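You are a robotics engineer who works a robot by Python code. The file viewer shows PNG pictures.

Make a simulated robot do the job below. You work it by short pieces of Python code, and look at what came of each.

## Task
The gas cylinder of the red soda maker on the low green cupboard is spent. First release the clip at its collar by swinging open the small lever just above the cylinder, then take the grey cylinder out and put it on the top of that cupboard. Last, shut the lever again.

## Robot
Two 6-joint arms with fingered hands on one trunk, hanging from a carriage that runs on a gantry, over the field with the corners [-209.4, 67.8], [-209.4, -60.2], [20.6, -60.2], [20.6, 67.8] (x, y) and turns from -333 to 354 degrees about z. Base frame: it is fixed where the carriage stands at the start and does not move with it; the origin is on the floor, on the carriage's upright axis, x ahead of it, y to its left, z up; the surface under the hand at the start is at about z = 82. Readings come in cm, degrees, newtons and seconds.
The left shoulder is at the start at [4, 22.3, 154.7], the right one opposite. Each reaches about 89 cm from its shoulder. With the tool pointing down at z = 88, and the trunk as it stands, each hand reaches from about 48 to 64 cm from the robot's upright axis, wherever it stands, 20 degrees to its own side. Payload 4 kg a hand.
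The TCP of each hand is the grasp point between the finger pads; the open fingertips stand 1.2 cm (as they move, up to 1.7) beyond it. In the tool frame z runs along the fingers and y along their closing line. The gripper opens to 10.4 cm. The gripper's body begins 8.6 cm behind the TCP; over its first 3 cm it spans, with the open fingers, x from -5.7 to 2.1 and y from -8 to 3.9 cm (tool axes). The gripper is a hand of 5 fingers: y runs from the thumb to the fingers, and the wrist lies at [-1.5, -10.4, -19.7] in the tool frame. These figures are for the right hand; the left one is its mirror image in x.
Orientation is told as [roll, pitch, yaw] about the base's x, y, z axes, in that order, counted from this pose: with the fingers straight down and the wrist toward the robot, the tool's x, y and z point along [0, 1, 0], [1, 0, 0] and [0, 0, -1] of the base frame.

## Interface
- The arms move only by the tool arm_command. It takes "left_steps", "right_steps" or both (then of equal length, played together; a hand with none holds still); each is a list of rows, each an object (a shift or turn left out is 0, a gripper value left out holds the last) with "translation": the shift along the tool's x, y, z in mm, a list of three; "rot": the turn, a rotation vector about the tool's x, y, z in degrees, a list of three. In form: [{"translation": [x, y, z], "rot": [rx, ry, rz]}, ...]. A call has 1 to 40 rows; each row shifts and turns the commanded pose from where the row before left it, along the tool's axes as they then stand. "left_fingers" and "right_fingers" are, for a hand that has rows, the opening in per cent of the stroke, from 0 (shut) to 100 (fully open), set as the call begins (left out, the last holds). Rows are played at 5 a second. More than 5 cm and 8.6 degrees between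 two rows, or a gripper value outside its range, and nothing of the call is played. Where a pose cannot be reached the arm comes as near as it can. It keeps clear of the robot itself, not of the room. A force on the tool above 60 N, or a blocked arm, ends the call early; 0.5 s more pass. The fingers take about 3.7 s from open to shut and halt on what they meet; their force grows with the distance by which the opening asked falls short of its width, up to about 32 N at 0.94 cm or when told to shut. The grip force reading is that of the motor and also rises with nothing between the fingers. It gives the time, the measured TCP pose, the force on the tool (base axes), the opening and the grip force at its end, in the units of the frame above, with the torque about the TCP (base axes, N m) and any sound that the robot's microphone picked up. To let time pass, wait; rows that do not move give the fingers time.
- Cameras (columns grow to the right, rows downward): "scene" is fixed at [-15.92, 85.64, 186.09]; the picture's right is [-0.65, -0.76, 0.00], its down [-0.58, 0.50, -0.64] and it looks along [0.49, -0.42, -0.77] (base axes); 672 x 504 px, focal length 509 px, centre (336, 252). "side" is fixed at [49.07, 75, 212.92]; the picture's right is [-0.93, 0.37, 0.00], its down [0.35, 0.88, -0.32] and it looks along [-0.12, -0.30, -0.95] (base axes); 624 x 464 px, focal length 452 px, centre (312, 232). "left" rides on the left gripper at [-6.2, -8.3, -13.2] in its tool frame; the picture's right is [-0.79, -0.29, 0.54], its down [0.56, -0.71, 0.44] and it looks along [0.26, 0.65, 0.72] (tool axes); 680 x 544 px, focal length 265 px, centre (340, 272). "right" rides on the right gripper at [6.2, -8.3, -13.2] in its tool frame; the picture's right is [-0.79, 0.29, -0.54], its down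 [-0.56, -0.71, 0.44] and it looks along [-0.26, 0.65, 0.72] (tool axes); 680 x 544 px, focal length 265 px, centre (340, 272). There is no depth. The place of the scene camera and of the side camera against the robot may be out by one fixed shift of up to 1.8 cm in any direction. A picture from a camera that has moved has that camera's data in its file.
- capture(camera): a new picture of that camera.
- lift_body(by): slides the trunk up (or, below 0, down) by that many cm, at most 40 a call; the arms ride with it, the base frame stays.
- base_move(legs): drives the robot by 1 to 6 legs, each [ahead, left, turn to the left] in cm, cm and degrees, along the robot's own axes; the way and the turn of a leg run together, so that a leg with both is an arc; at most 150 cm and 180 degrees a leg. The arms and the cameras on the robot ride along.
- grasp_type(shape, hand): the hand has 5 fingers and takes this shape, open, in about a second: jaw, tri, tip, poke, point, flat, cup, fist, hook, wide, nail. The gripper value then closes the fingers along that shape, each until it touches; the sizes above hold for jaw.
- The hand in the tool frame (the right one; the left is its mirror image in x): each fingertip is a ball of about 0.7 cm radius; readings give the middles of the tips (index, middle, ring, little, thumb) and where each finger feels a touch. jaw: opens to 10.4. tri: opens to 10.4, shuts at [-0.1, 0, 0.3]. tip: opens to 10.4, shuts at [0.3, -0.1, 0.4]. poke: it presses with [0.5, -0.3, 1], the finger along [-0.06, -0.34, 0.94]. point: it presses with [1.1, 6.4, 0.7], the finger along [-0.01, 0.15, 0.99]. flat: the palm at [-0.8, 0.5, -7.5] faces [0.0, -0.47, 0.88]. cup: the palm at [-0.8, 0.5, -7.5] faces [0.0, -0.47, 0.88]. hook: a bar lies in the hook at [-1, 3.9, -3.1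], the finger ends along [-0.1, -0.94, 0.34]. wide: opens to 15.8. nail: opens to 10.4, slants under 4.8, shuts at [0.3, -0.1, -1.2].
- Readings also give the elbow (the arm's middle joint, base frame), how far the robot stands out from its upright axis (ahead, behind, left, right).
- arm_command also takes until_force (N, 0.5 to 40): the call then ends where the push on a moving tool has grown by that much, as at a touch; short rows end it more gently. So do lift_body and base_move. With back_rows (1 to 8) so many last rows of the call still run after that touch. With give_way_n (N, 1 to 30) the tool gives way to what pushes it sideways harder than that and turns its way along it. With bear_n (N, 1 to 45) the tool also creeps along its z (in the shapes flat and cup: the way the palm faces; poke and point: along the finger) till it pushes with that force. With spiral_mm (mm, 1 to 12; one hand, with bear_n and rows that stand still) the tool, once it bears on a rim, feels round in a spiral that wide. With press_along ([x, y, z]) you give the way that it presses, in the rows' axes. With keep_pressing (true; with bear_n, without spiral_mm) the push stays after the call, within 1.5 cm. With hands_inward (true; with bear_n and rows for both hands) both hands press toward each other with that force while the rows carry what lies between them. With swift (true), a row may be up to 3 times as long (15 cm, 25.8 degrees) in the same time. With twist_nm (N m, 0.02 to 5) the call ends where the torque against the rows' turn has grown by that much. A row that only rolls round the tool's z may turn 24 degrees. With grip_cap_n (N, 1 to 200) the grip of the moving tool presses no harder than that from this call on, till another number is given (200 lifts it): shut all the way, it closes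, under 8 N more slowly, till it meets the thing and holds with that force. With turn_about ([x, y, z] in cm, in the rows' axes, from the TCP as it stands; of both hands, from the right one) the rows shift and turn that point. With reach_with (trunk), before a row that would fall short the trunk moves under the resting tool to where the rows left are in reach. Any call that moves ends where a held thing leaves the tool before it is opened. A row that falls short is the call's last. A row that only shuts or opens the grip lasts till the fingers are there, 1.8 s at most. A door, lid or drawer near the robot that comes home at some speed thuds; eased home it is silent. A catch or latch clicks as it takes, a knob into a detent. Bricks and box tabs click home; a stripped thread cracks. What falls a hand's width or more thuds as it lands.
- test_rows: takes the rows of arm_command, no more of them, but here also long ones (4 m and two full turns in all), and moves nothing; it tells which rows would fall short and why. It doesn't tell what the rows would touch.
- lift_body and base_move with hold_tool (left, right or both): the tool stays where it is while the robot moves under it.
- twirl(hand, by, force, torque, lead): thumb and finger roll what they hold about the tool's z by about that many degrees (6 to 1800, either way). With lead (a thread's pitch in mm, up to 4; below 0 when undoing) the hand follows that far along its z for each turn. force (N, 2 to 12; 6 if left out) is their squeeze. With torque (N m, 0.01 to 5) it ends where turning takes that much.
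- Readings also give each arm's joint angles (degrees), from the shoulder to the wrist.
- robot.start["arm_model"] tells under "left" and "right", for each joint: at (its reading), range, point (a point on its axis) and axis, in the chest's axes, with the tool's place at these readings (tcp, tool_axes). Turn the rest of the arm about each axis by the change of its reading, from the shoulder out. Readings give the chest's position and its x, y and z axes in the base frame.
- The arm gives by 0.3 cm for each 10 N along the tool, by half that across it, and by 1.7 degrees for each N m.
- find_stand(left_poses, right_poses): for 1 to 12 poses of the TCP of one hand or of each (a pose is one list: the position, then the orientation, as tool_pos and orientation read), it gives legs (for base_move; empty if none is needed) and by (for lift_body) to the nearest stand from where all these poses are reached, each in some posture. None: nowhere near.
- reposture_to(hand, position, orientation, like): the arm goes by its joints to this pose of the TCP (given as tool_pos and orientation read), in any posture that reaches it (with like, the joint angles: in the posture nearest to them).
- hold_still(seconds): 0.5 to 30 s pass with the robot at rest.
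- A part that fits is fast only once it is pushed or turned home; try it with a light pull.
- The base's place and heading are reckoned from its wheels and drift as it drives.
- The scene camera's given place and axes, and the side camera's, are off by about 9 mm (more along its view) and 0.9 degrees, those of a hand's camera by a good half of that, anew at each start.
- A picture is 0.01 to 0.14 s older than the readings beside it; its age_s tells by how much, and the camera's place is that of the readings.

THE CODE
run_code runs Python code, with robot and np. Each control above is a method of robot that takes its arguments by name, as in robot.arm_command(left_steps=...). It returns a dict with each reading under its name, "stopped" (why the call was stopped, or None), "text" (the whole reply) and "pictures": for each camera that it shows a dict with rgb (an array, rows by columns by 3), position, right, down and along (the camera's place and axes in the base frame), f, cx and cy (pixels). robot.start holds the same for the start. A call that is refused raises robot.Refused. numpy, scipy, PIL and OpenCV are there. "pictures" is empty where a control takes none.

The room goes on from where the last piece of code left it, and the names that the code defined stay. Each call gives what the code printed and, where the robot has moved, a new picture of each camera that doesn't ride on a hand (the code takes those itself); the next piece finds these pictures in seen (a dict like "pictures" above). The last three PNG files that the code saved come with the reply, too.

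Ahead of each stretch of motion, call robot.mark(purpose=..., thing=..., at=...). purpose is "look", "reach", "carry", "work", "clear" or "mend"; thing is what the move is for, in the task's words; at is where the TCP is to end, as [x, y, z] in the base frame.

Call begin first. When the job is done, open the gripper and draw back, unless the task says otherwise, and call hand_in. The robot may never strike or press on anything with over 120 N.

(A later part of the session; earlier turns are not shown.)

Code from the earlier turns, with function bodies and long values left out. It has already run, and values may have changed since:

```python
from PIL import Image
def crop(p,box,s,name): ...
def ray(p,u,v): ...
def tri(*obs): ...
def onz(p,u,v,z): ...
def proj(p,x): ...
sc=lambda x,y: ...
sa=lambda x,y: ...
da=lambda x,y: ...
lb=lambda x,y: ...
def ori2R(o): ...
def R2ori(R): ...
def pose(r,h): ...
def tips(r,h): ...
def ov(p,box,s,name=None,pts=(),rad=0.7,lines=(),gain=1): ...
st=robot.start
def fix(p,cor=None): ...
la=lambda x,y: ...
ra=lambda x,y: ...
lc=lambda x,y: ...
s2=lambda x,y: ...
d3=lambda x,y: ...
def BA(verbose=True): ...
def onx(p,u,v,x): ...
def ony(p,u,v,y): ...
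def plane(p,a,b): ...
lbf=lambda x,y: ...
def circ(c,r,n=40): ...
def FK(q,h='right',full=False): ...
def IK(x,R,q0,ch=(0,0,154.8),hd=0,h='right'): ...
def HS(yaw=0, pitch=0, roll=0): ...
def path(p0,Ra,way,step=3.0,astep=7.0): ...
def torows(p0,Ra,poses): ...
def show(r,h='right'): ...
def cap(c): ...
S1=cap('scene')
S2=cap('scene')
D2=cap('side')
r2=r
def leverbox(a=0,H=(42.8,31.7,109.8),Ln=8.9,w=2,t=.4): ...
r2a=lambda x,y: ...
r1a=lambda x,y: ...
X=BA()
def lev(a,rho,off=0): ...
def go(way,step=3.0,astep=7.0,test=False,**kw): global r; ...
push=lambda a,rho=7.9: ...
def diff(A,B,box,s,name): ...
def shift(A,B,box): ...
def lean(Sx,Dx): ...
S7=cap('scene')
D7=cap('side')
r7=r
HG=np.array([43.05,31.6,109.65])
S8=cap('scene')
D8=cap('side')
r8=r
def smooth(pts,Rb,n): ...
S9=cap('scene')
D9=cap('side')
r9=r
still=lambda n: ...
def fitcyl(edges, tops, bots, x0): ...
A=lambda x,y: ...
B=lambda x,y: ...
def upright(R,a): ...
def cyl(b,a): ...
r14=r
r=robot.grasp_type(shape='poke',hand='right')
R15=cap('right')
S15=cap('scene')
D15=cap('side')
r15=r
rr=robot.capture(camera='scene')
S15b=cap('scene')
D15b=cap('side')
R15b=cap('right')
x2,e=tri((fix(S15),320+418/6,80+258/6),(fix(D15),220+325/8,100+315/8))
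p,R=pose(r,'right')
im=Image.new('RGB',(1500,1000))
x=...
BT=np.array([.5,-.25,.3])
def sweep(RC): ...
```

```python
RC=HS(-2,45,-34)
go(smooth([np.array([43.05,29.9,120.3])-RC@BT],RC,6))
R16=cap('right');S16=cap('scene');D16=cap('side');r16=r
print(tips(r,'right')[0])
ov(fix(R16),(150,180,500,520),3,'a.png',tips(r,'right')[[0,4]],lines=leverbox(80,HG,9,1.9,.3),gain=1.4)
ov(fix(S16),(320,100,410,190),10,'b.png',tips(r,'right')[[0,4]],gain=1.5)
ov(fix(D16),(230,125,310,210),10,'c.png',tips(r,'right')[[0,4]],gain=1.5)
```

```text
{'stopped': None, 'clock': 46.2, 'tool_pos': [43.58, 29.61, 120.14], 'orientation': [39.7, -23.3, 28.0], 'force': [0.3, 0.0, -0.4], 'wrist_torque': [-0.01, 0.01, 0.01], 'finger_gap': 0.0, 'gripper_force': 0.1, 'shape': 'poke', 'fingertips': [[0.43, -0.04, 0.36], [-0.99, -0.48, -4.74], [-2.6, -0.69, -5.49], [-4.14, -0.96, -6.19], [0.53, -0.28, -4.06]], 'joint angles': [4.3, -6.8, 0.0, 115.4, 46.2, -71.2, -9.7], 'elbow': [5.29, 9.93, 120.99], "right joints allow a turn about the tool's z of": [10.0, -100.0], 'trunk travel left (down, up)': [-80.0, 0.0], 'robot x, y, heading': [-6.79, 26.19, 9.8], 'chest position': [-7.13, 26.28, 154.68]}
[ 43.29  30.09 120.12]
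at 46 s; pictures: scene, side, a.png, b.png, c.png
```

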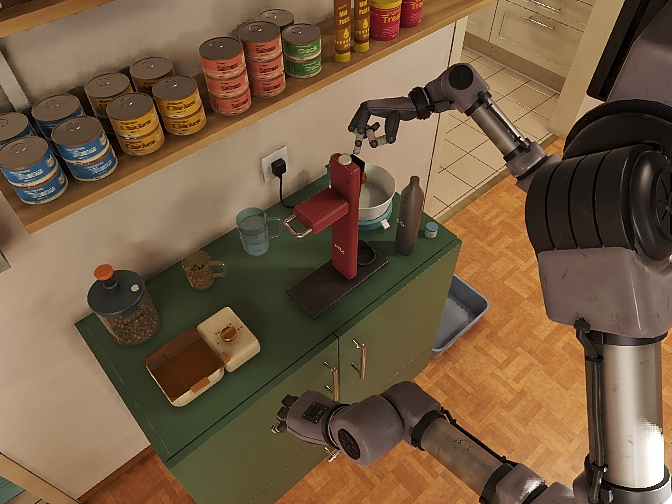

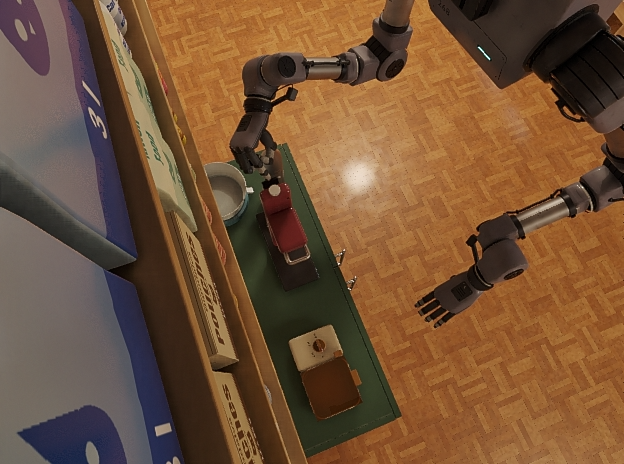

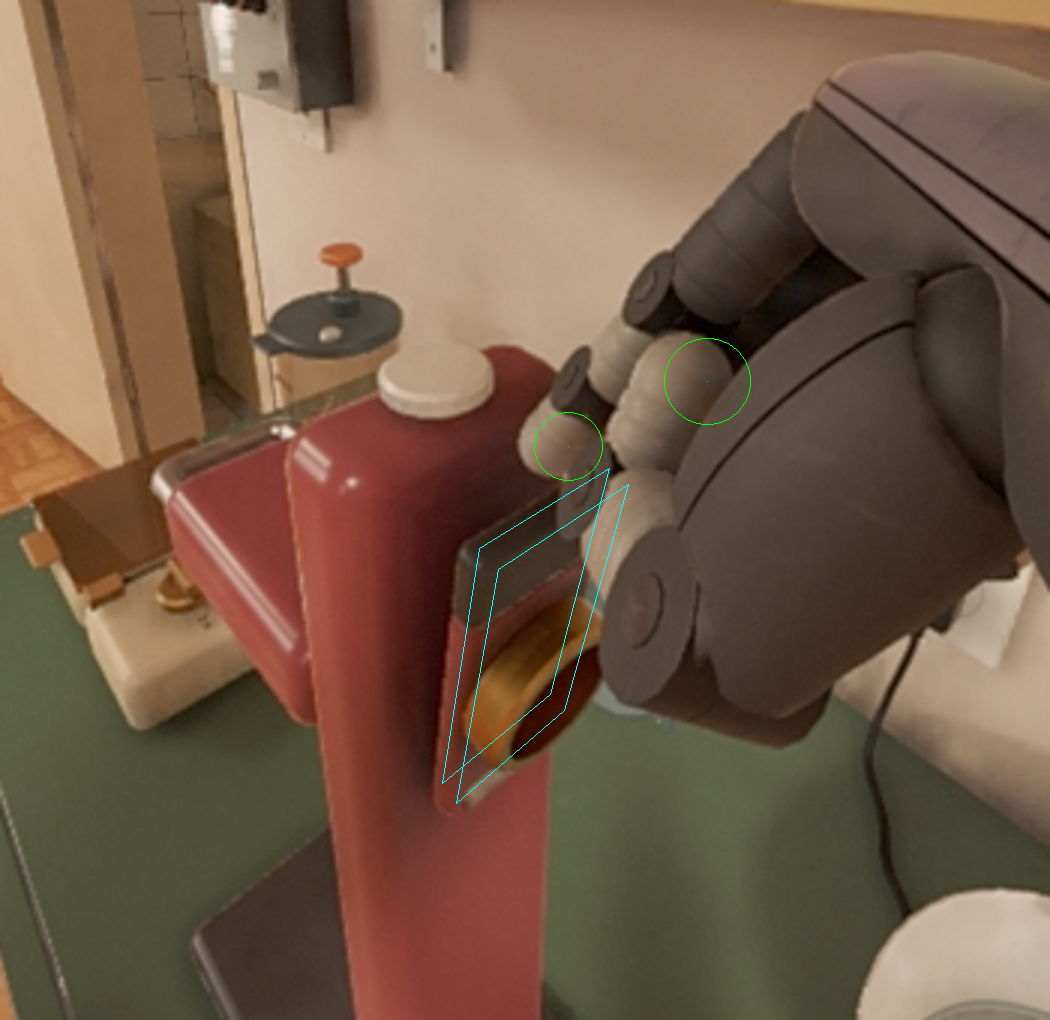

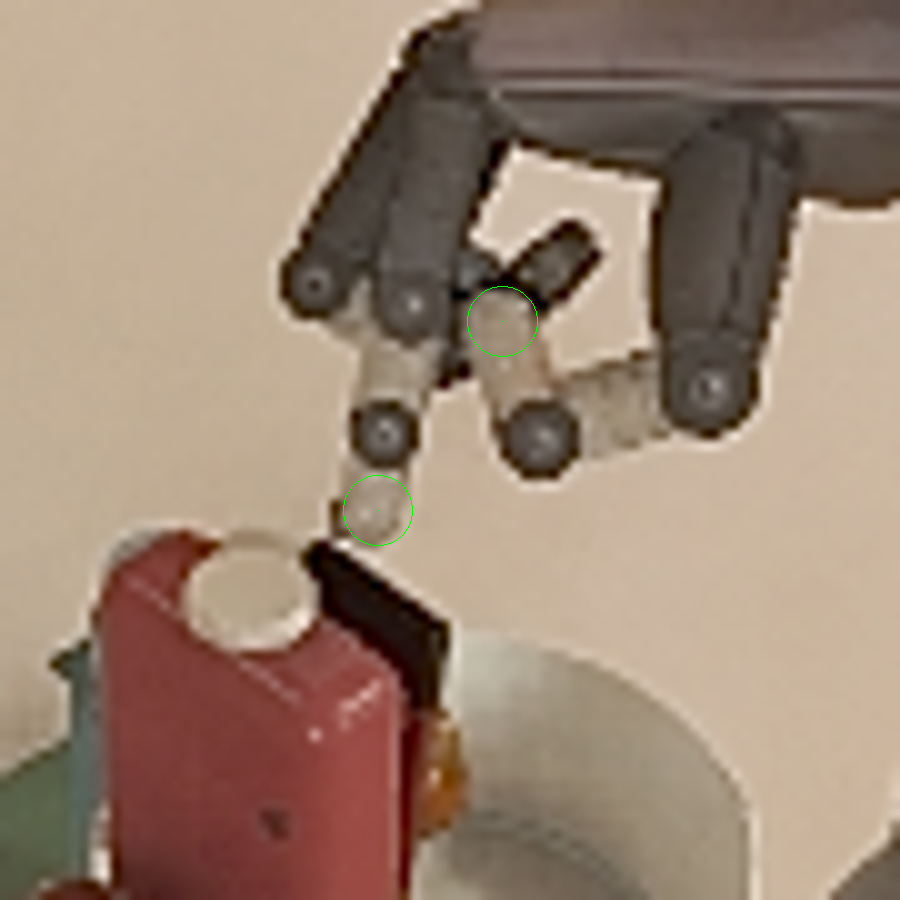

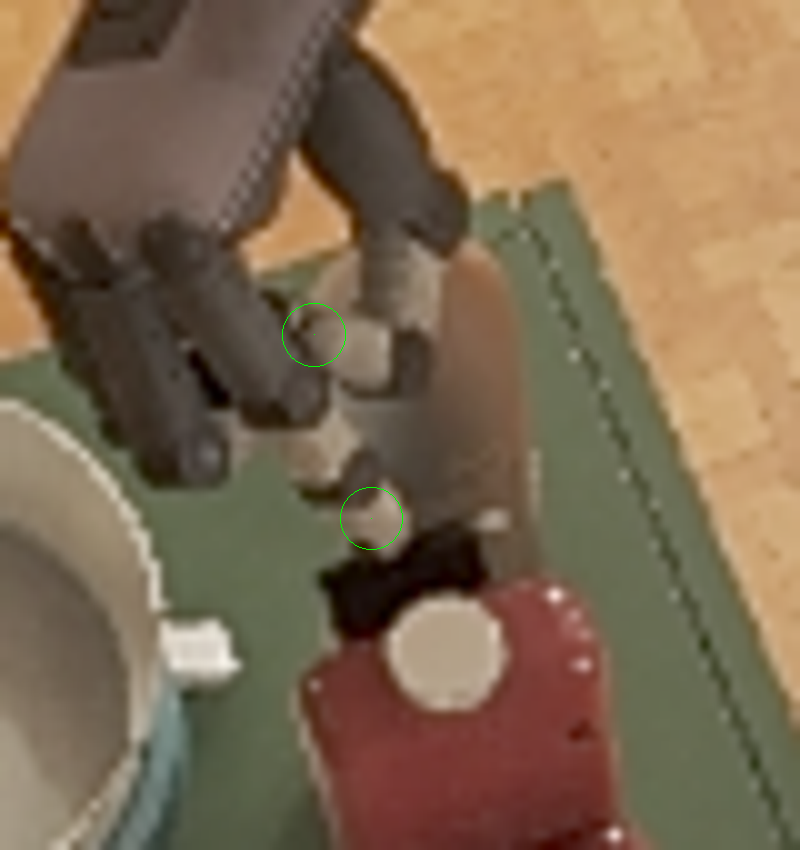

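```python
BT=np.array([.45,-.05,.36])
pk=lambda x:(np.array(x)-RC@BT,RC)
robot.mark(purpose='work',thing='small lever of the soda maker',at=pk(lev(0,8,1))[0].round(1).tolist())
pts=[[43.1,30.8,119.95],[43.05,31.3,119.4],[43.05,31.35,118.6]]+[lev(a,np.interp(a,[50,80],[7.9,8.7]),1.05) for a in np.arange(77,21,-3.5)]
go([pk(x) for x in pts],until_force=3)
R17=cap('right');S17=cap('scene');D17=cap('side');r17=r
print(tips(r,'right')[0])
ov(fix(R17),(100,180,500,520),3,'a.png',tips(r,'right')[[0]],lines=leverbox(24.5,HG,9,1.9,.3),gain=1.4)
ov(fix(S17),(320,100,440,210),8,'b.png',gain=1.5);lean(S17,D17)
```

```text
{'stopped': None, 'clock': 51.0, 'tool_pos': [43.09, 24.4, 114.04], 'orientation': [39.7, -23.4, 27.6], 'force': [0.5, -0.2, 0.3], 'wrist_torque': [0.0, 0.02, -0.01], 'finger_gap': 0.0, 'gripper_force': 0.1, 'shape': 'poke', 'fingertips': [[0.52, -0.12, 0.13], [-0.99, -0.48, -4.74], [-2.6, -0.69, -5.49], [-4.14, -0.96, -6.19], [0.61, -0.48, -4.09]], 'joint angles': [-0.1, 5.2, 0.0, 109.3, 59.5, -60.8, -15.6], 'elbow': [4.16, 2.58, 120.49], "right joints allow a turn about the tool's z of": [40.0, -100.0], 'trunk travel left (down, up)': [-80.0, 0.0], 'robot x, y, heading': [-6.79, 26.19, 9.9], 'chest position': [-7.13, 26.29, 154.68]}
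[ 42.69  24.73 114.21]
scene head (np.float64(-0.125), np.float64(-0.125)) top (np.float64(-0.375), np.float64(-0.5)) foot (np.float64(-0.5), np.float64(-0.5)) base front (np.float64(0.125), np.float64(-0.125)) base back (np.float64(-1.125), np.float64(-1.125))
side head (np.float64(-0.125), np.float64(0.125)) top (np.float64(-0.75), np.float64(0.125)) base front (np.float64(0.0), np.float64(0.0))
at 51 s; pictures: scene, side, a.png, b.png
```

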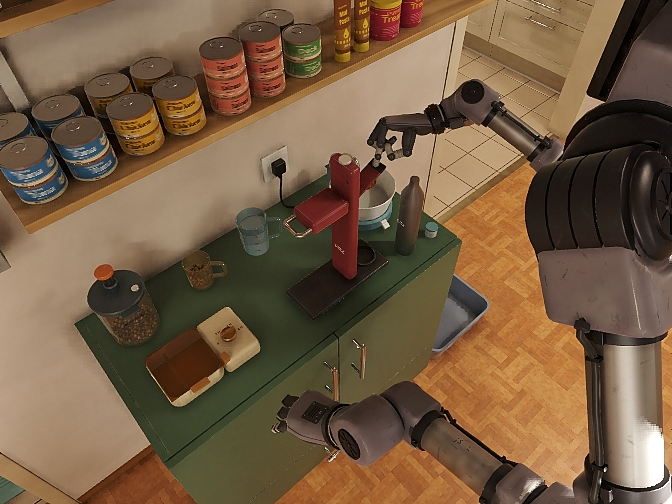

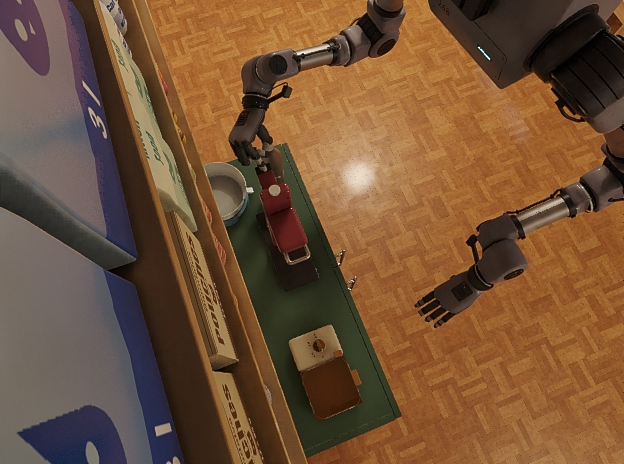

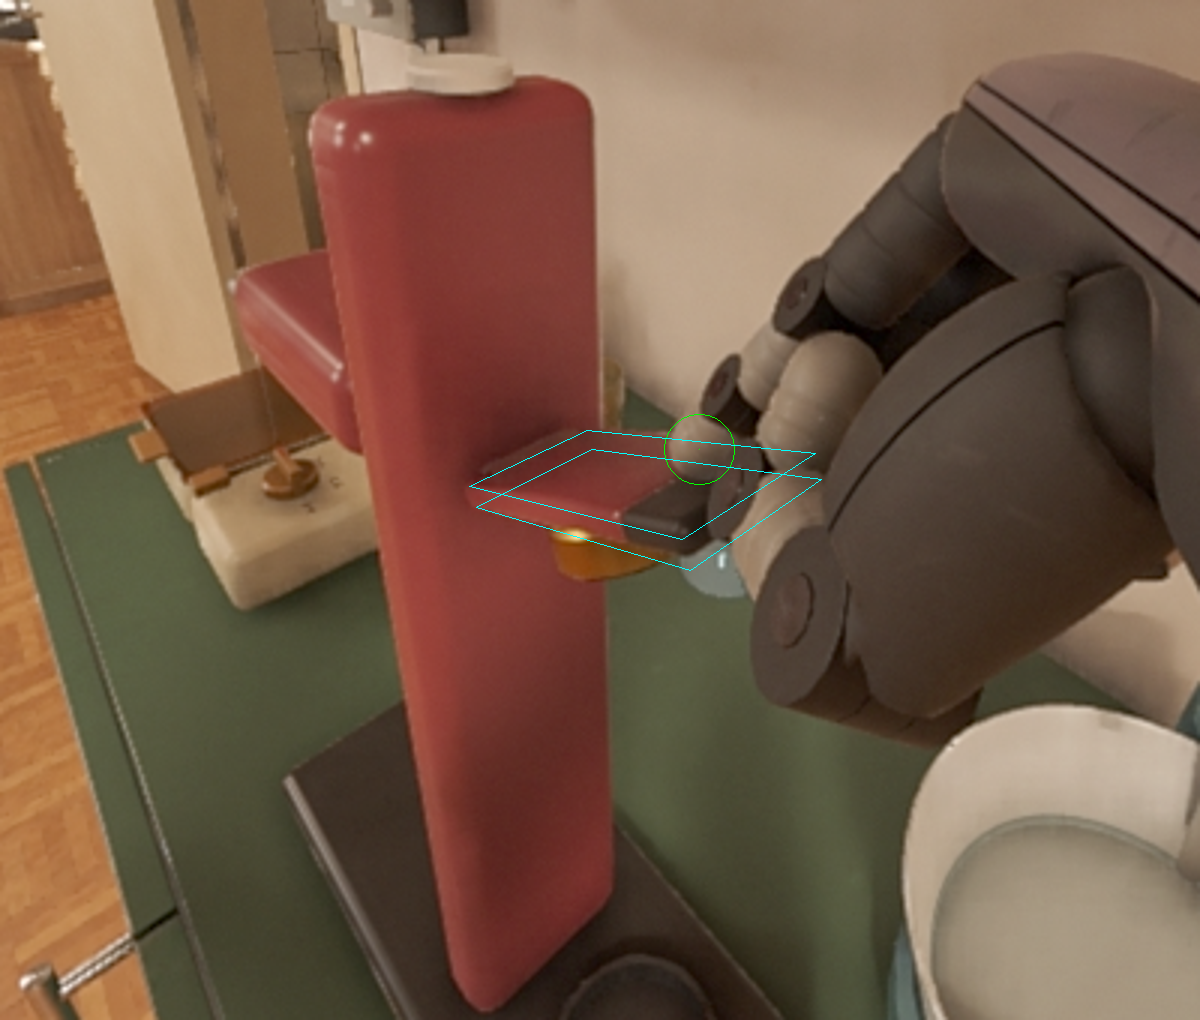

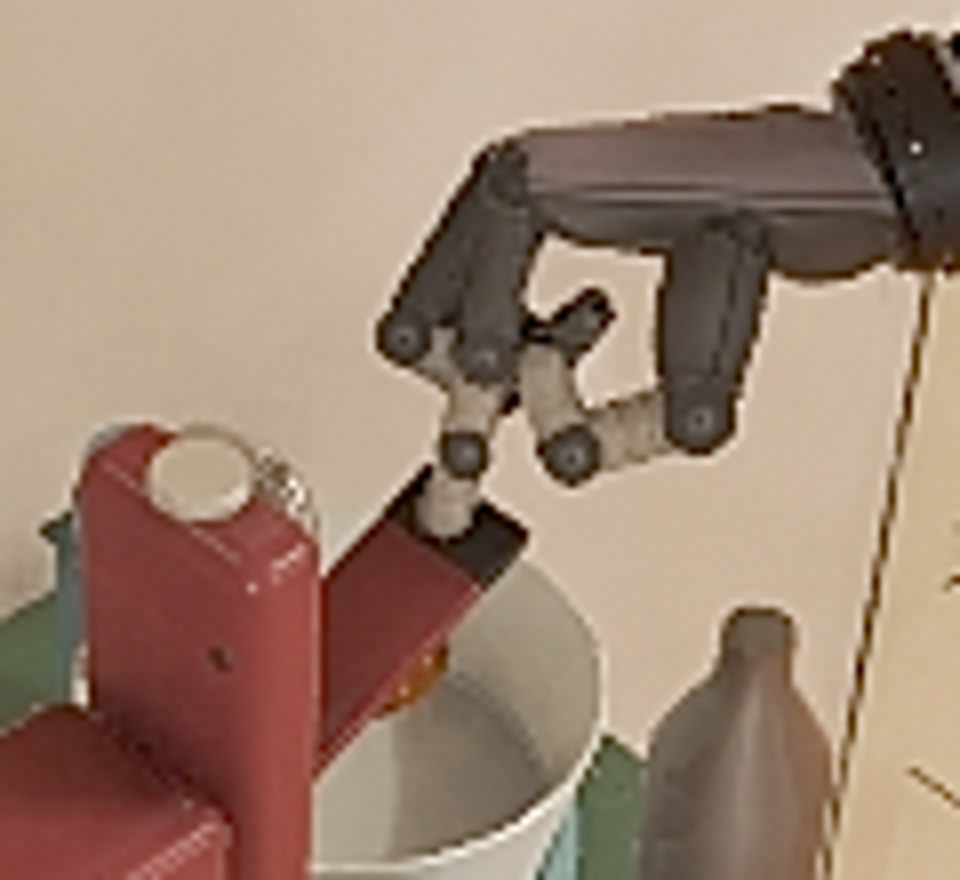

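```python
pts=[lev(a,7.7,1.0) for a in [22,19,16.5,14,12,10,8,6,4,2.5,1,-.5,-2,-3.5]]
go([pk(x) for x in pts],until_force=5)
R18=cap('right');S18=cap('scene');D18=cap('side');r18=r
print(tips(r,'right')[0])
ov(fix(R18),(100,180,500,520),3,'a.png',tips(r,'right')[[0]],lines=leverbox(0,HG,9,1.9,.3),gain=1.4)
ov(fix(S18),(320,100,440,210),8,'b.png',lines=leverbox(0,HG,9,1.9,.3)[:1],gain=1.5);lean(S18,D18)
```

```text
{'stopped': "stopped in row 14 (right hand): the force on the tool changed by as much as was asked; the commanded pose now lies on the row's line, as far along as the tool got", 'clock': 54.3, 'tool_pos': [43.59, 23.34, 110.8], 'orientation': [39.7, -23.4, 27.6], 'force': [-0.9, 0.8, 1.0], 'wrist_torque': [0.01, -0.02, -0.02], 'finger_gap': 0.0, 'gripper_force': 0.1, 'shape': 'poke', 'fingertips': [[0.57, 0.01, 0.32], [-0.99, -0.48, -4.74], [-2.6, -0.69, -5.49], [-4.14, -0.96, -6.19], [0.6, -0.3, -4.11]], 'touch': [[0.1, 0.12, 1.06], None, None, None, None], 'joint angles': [-0.1, 7.2, 0.0, 103.6, 64.2, -57.7, -21.2], 'elbow': [4.14, 1.09, 120.47], "right joints allow a turn about the tool's z of": [50.0, -100.0], 'trunk travel left (down, up)': [-80.0, 0.0], 'robot x, y, heading': [-6.79, 26.19, 9.9], 'chest position': [-7.13, 26.29, 154.67], 'stopped in row 14 (right hand)': "the force on the tool changed by as much as was asked; the commanded pose now lies on the row's line, as far along as the tool got"}
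[ 43.26  23.89 110.91]
scene head (np.float64(-0.125), np.float64(-0.125)) top (np.float64(-0.375), np.float64(-0.5)) foot (np.float64(-0.5), np.float64(-0.5)) base front (np.float64(0.125), np.float64(0.0)) base back (np.float64(-1.25), np.float64(-1.125))
side head (np.float64(-0.125), np.float64(0.125)) top (np.float64(-0.75), np.float64(0.125)) base front (np.float64(0.125), np.float64(-0.25))
at 54 s; pictures: scene, side, a.png, b.png
```

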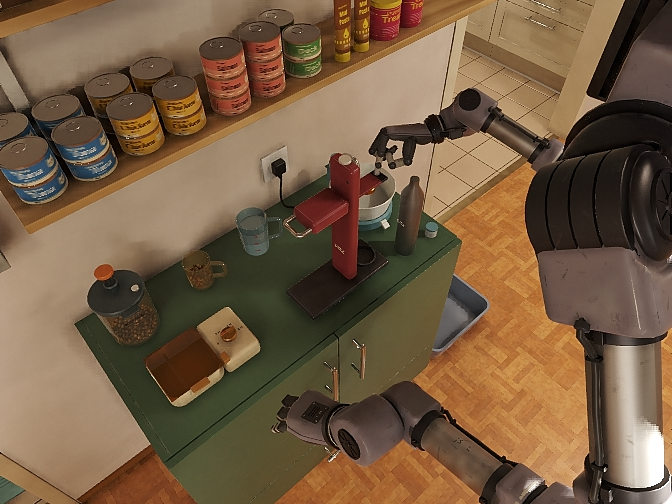

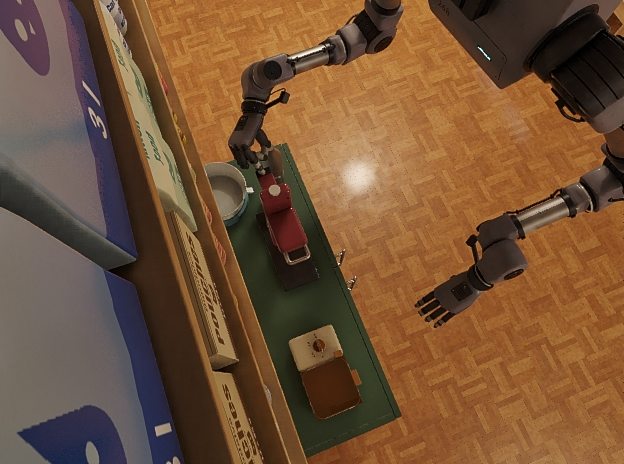

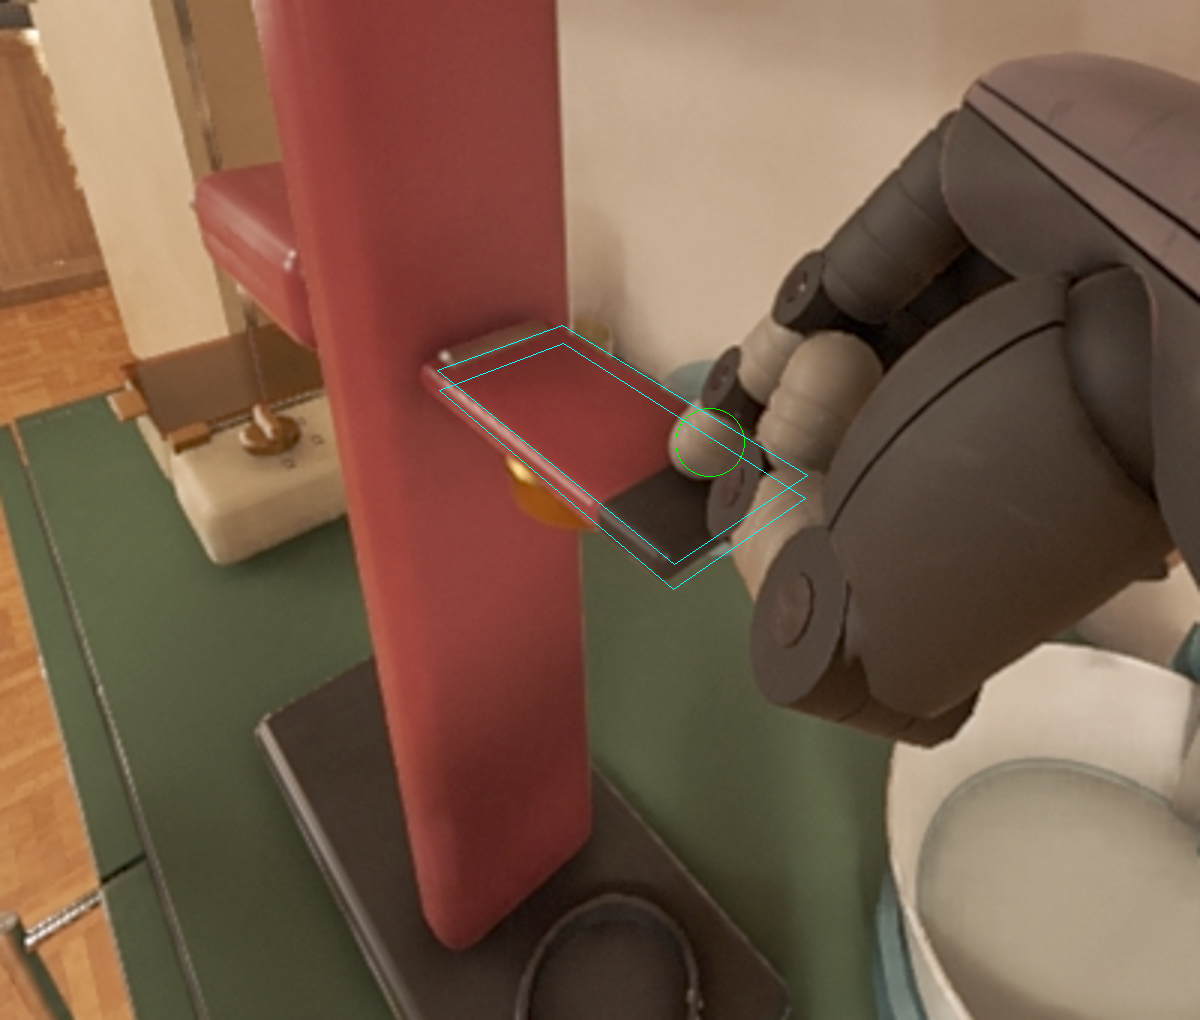

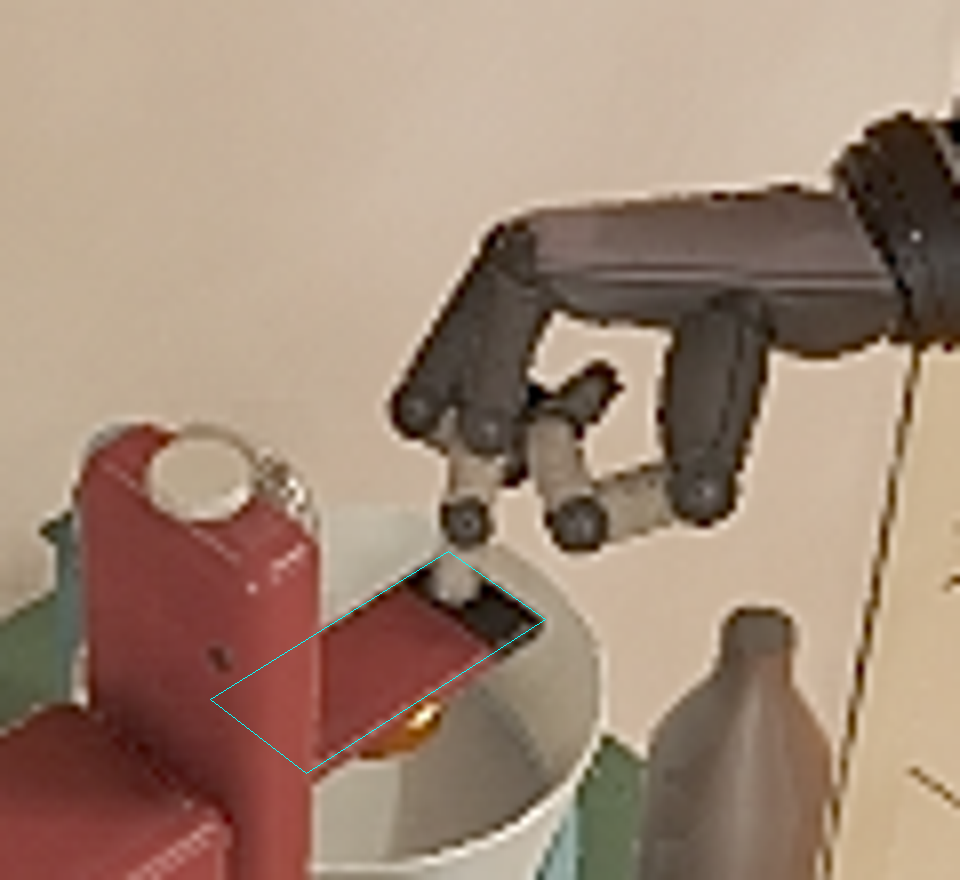

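```python
im=Image.new('RGB',(1200,1200))
def avg(c,n=6):
    ps=[cap(c) for _ in range(n)];q=dict(ps[0]);q['rgb']=np.mean([p['rgb'] for p in ps],0);return q
Sa,Da=avg('scene'),avg('side')
for i,(s_,d_) in enumerate([(S2,D2),(Sa,Da)]):
    im.paste(ov(s_,(352,162,392,202),15,None,gain=1.5),(600*i,0));im.paste(ov(d_,(248,158,288,198),15,None,gain=1.5),(600*i,600))
im.save('a.png')
q=fix(R18);pp=[onx(q,100+u/3,180+v/3,x) for (u,v),x in[((428,368),41.25),((598,506),41.35),((668,568),41.4)]];print(pp)
```

```text
[array([ 41.25,  32.36, 109.64]), array([ 41.35,  25.17, 109.56]), array([ 41.4 ,  23.05, 109.38])]
at 54 s; pictures: a.png
```

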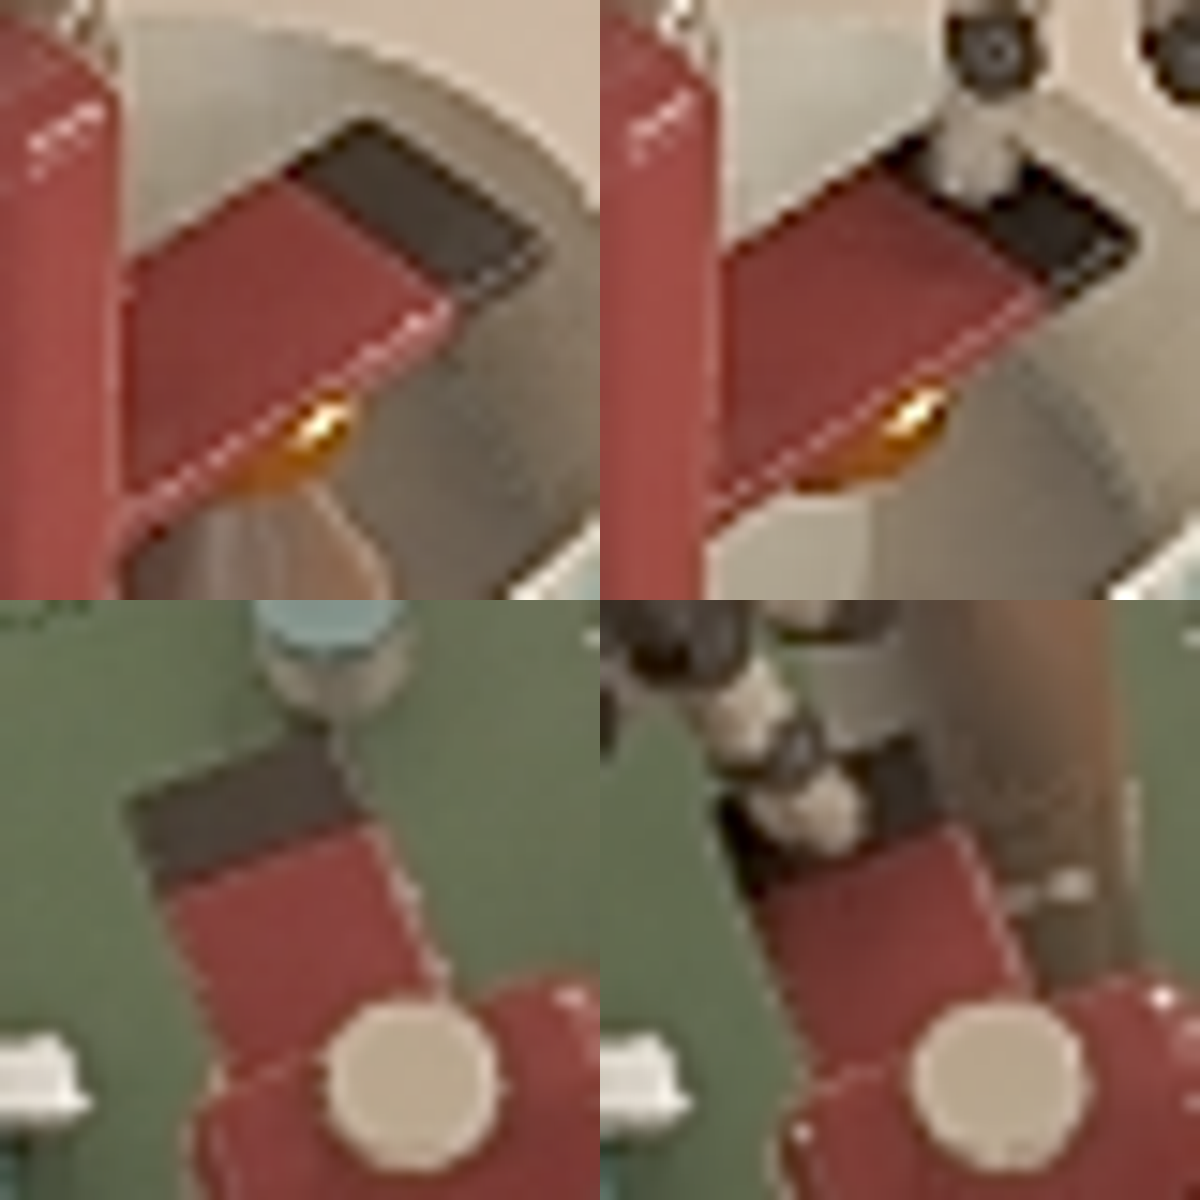

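```python
way=smooth([[43.2,22.3,115.5],[41.5,17,120.5],[40,11,122]],HS(0,38,-15),10)
p,R=pose(r,'right');t=robot.test_rows(right_steps=torows(p,R,path(p,R,way)))['text'];print(t[:300])
if t.startswith('every row'):
    robot.mark(purpose='clear',thing='small lever of the soda maker',at=[40,11,122])
    go(way)
    r=robot.grasp_type(shape='jaw',hand='right');show(r)
R19=cap('right');S19=cap('scene');D19=cap('side')
ov(fix(R19),(0,0,680,544),2,'a.png',gain=1.4)
im=Image.new('RGB',(1200,1200))
for i,(s_,d_) in enumerate([(S2,D2),(S19,D19)]):
    im.paste(ov(s_,(352,162,392,202),15,None,gain=1.5),(600*i,0));im.paste(ov(d_,(248,158,288,198),15,None,gain=1.5),(600*i,600))
im.save('b.png')
diff(S1,S19,(0,0,500,450),2,'c.png')
```

```text
every row is in reach
right fingertips at the last pose, as now bent (base frame): [[39.8, 11.6, 122.3], [39.7, 6.8, 124.1], [39.8, 5.1, 123.4], [40.1, 3.6, 122.5], [39.4, 8.2, 125.0]]
{'stopped': None, 'clock': 56.7, 'tool_pos': [39.91, 10.96, 122.14], 'orientation': [50.6, -11.8, 9.2], 'force': [0.5, 0.2, -0.5], 'wrist_torque': [-0.04, 0.04, 0.01], 'finger_gap': 0.0, 'gripper_force': 0.0, 'shape': 'poke', 'fingertips': [[0.57, 0.01, 0.32], [-0.99, -0.48, -4.74], [-2.6, -0.69, -5.49], [-4.14, -0.96, -6.19], [0.6, -0.3, -4.11]], 'joint angles': [-17.3, 42.8, 0.0, 128.1, 66.3, -36.7, 28.3], 'elbow': [-0.18, -18.49, 129.87], "right joints allow a turn about the tool's z of": [80.0, -130.0], 'trunk travel left (down, up)': [-80.0, 0.0], 'robot x, y, heading': [-6.79, 26.19, 9.9], 'chest position': [-7.13, 26.29, 154.67]}
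{'stopped': None, 'clock': 57.6, 'tool_pos': [39.92, 10.99, 122.13], 'orientation': [50.7, -11.8, 9.3], 'force': [0.2, -0.5, -0.4], 'wrist_torque': [-0.02, -0.01, 0.01], 'finger_gap': 9.47, 'gripper_force': 0.1, 'shape': 'jaw', 'fingertips': [[1.12, 5.39, 0.39], [-0.97, 5.21, 0.5], [-2.97, 5.03, 0.19], [-5.32, 4.5, -1.45], [0.02, -5.67, 0.2]], 'joint angles': [-17.3, 42.7, 0.0, 128.0, 66.3, -36.8, 28.2], 'elbow': [0.08, -18.76, 129.99], 'trunk travel left (down, up)': [-80.0, 0.0], 'robot x, y, heading': [-6.79, 26.19, 9.9], 'chest position': [-7.13, 26.29, 154.68]}
at 59 s; pictures: scene, side, a.png, b.png, c.png
```

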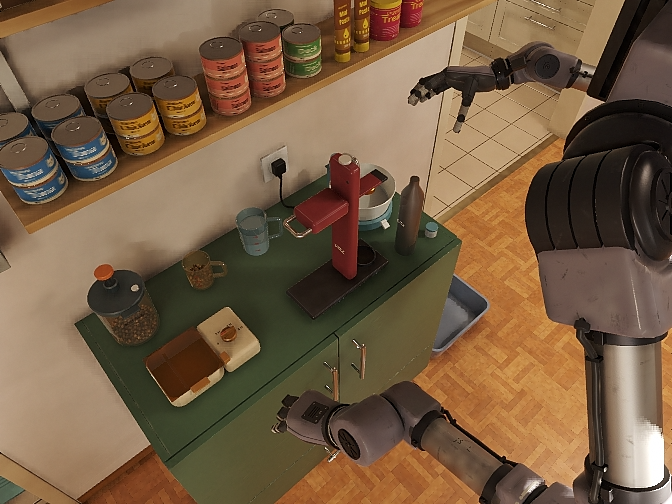

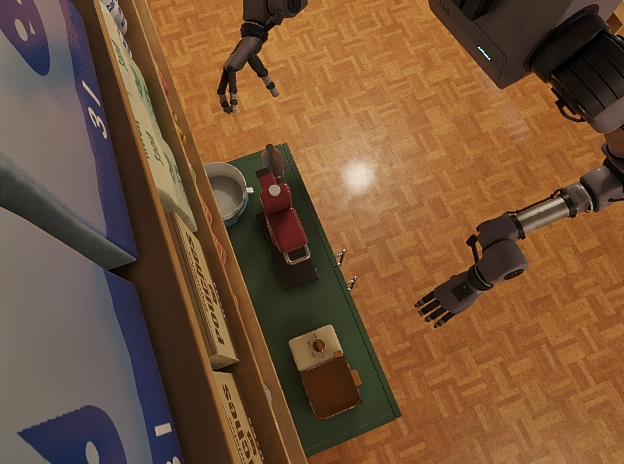

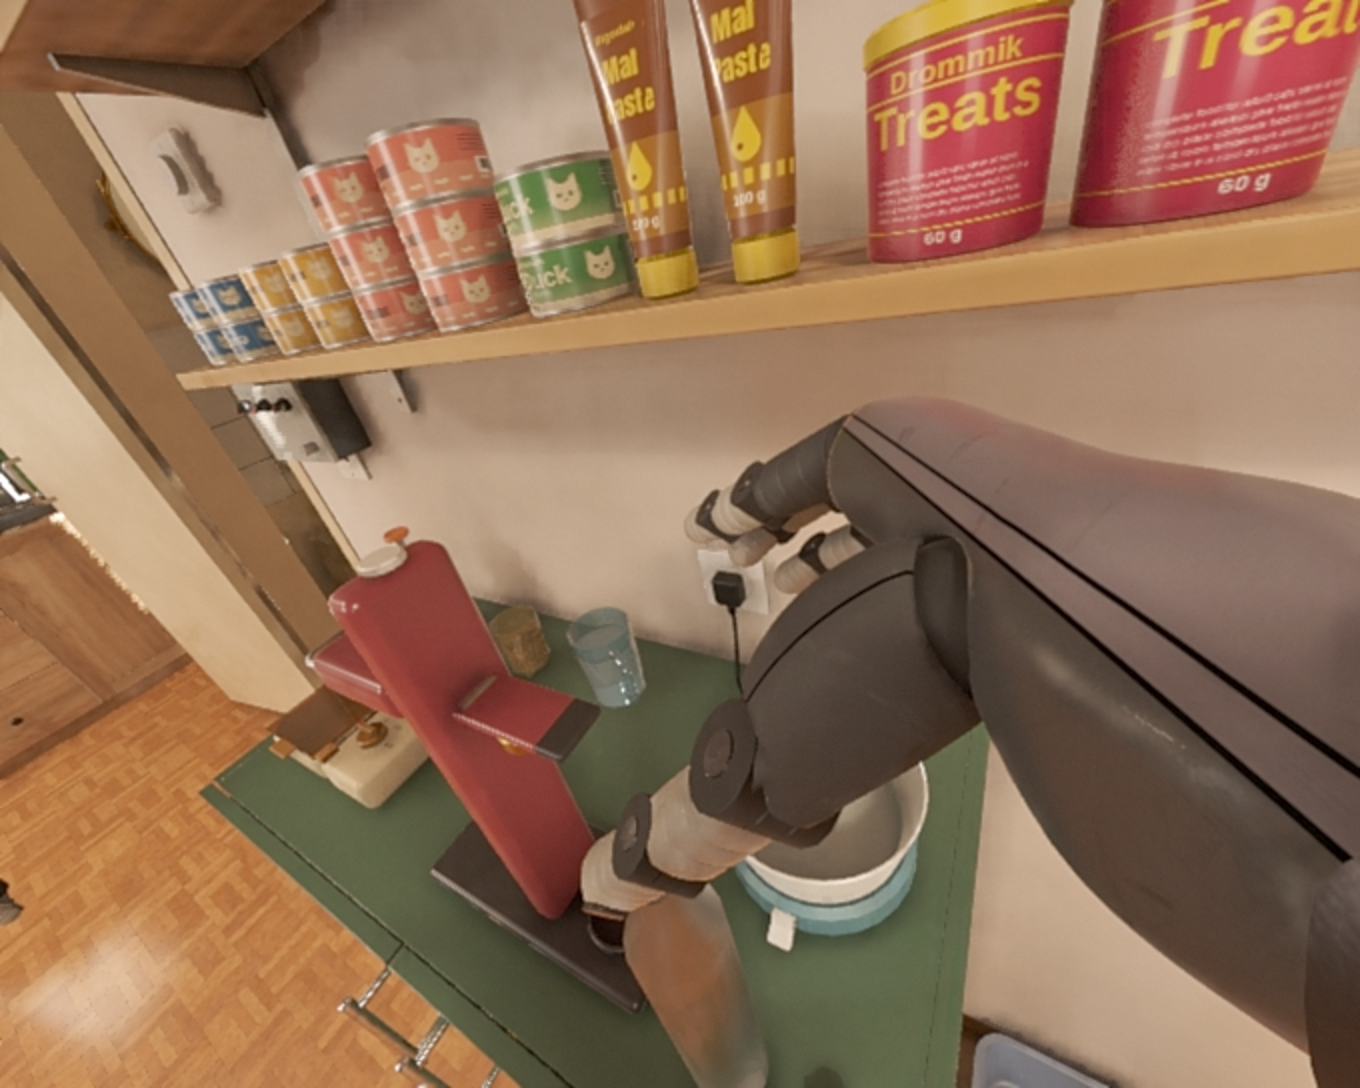

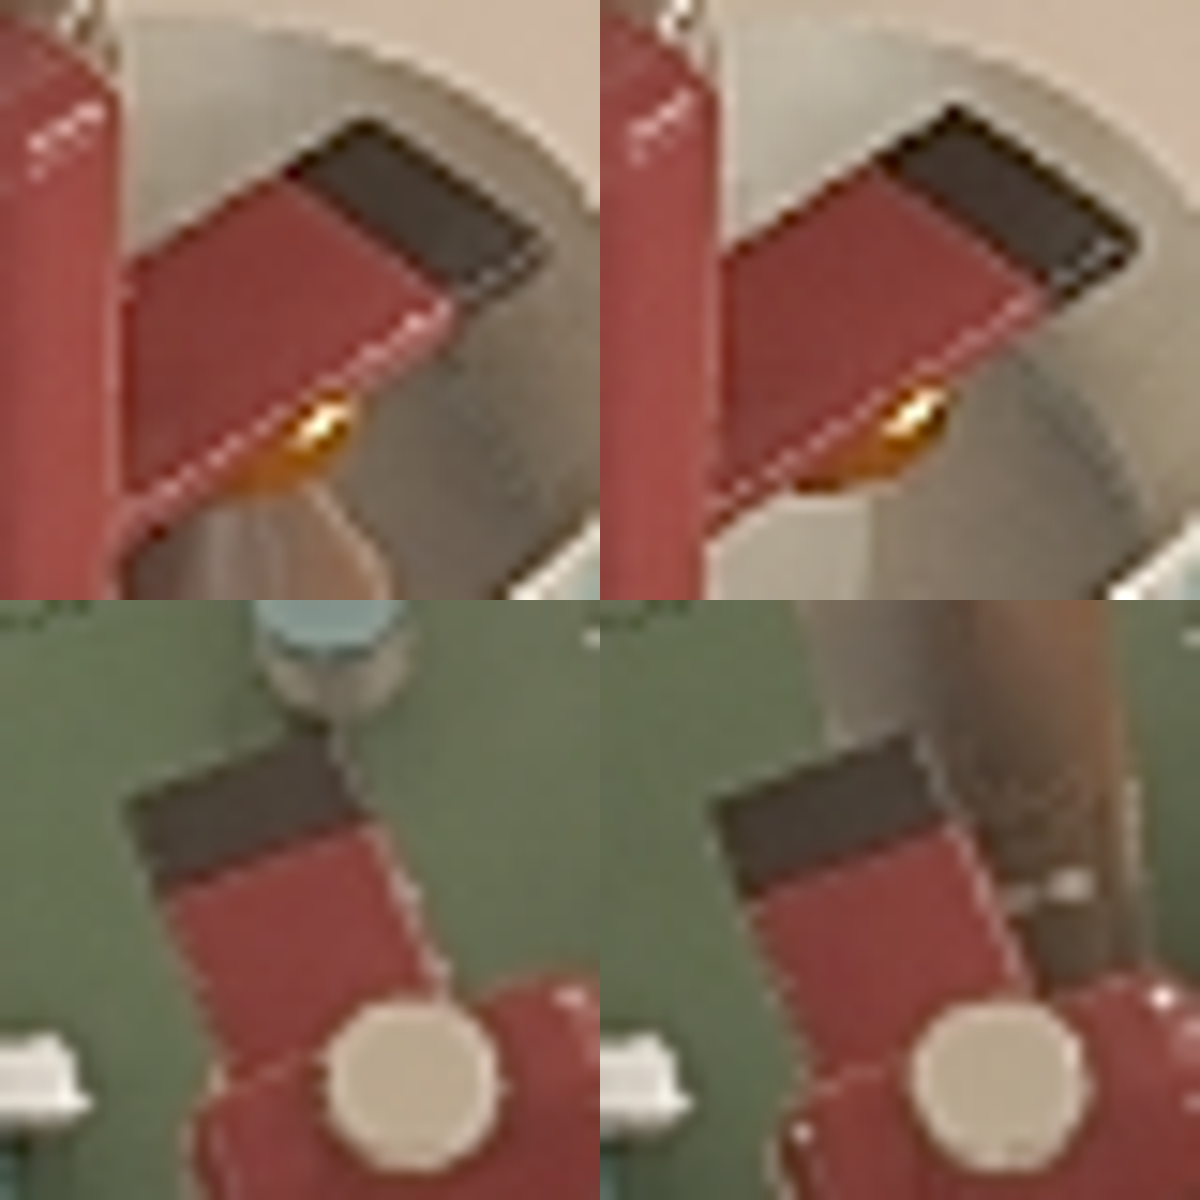

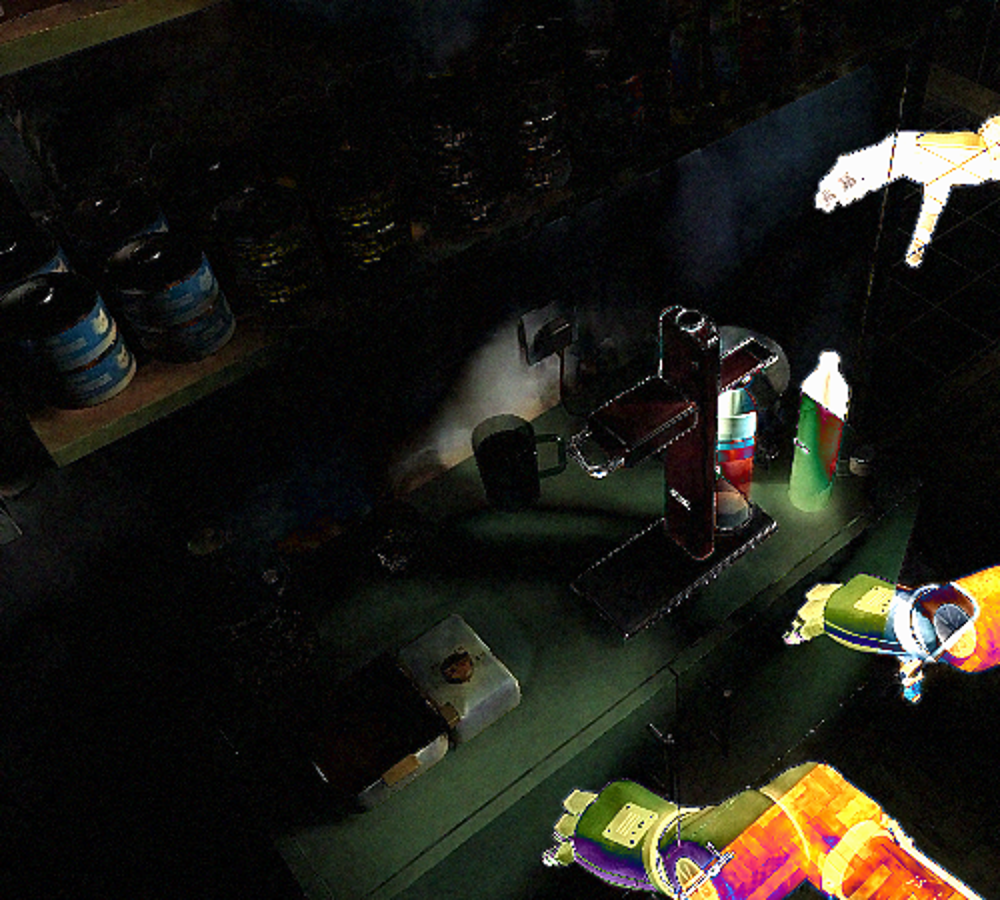

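Request:
hand_in()

```text
Handed in.
```

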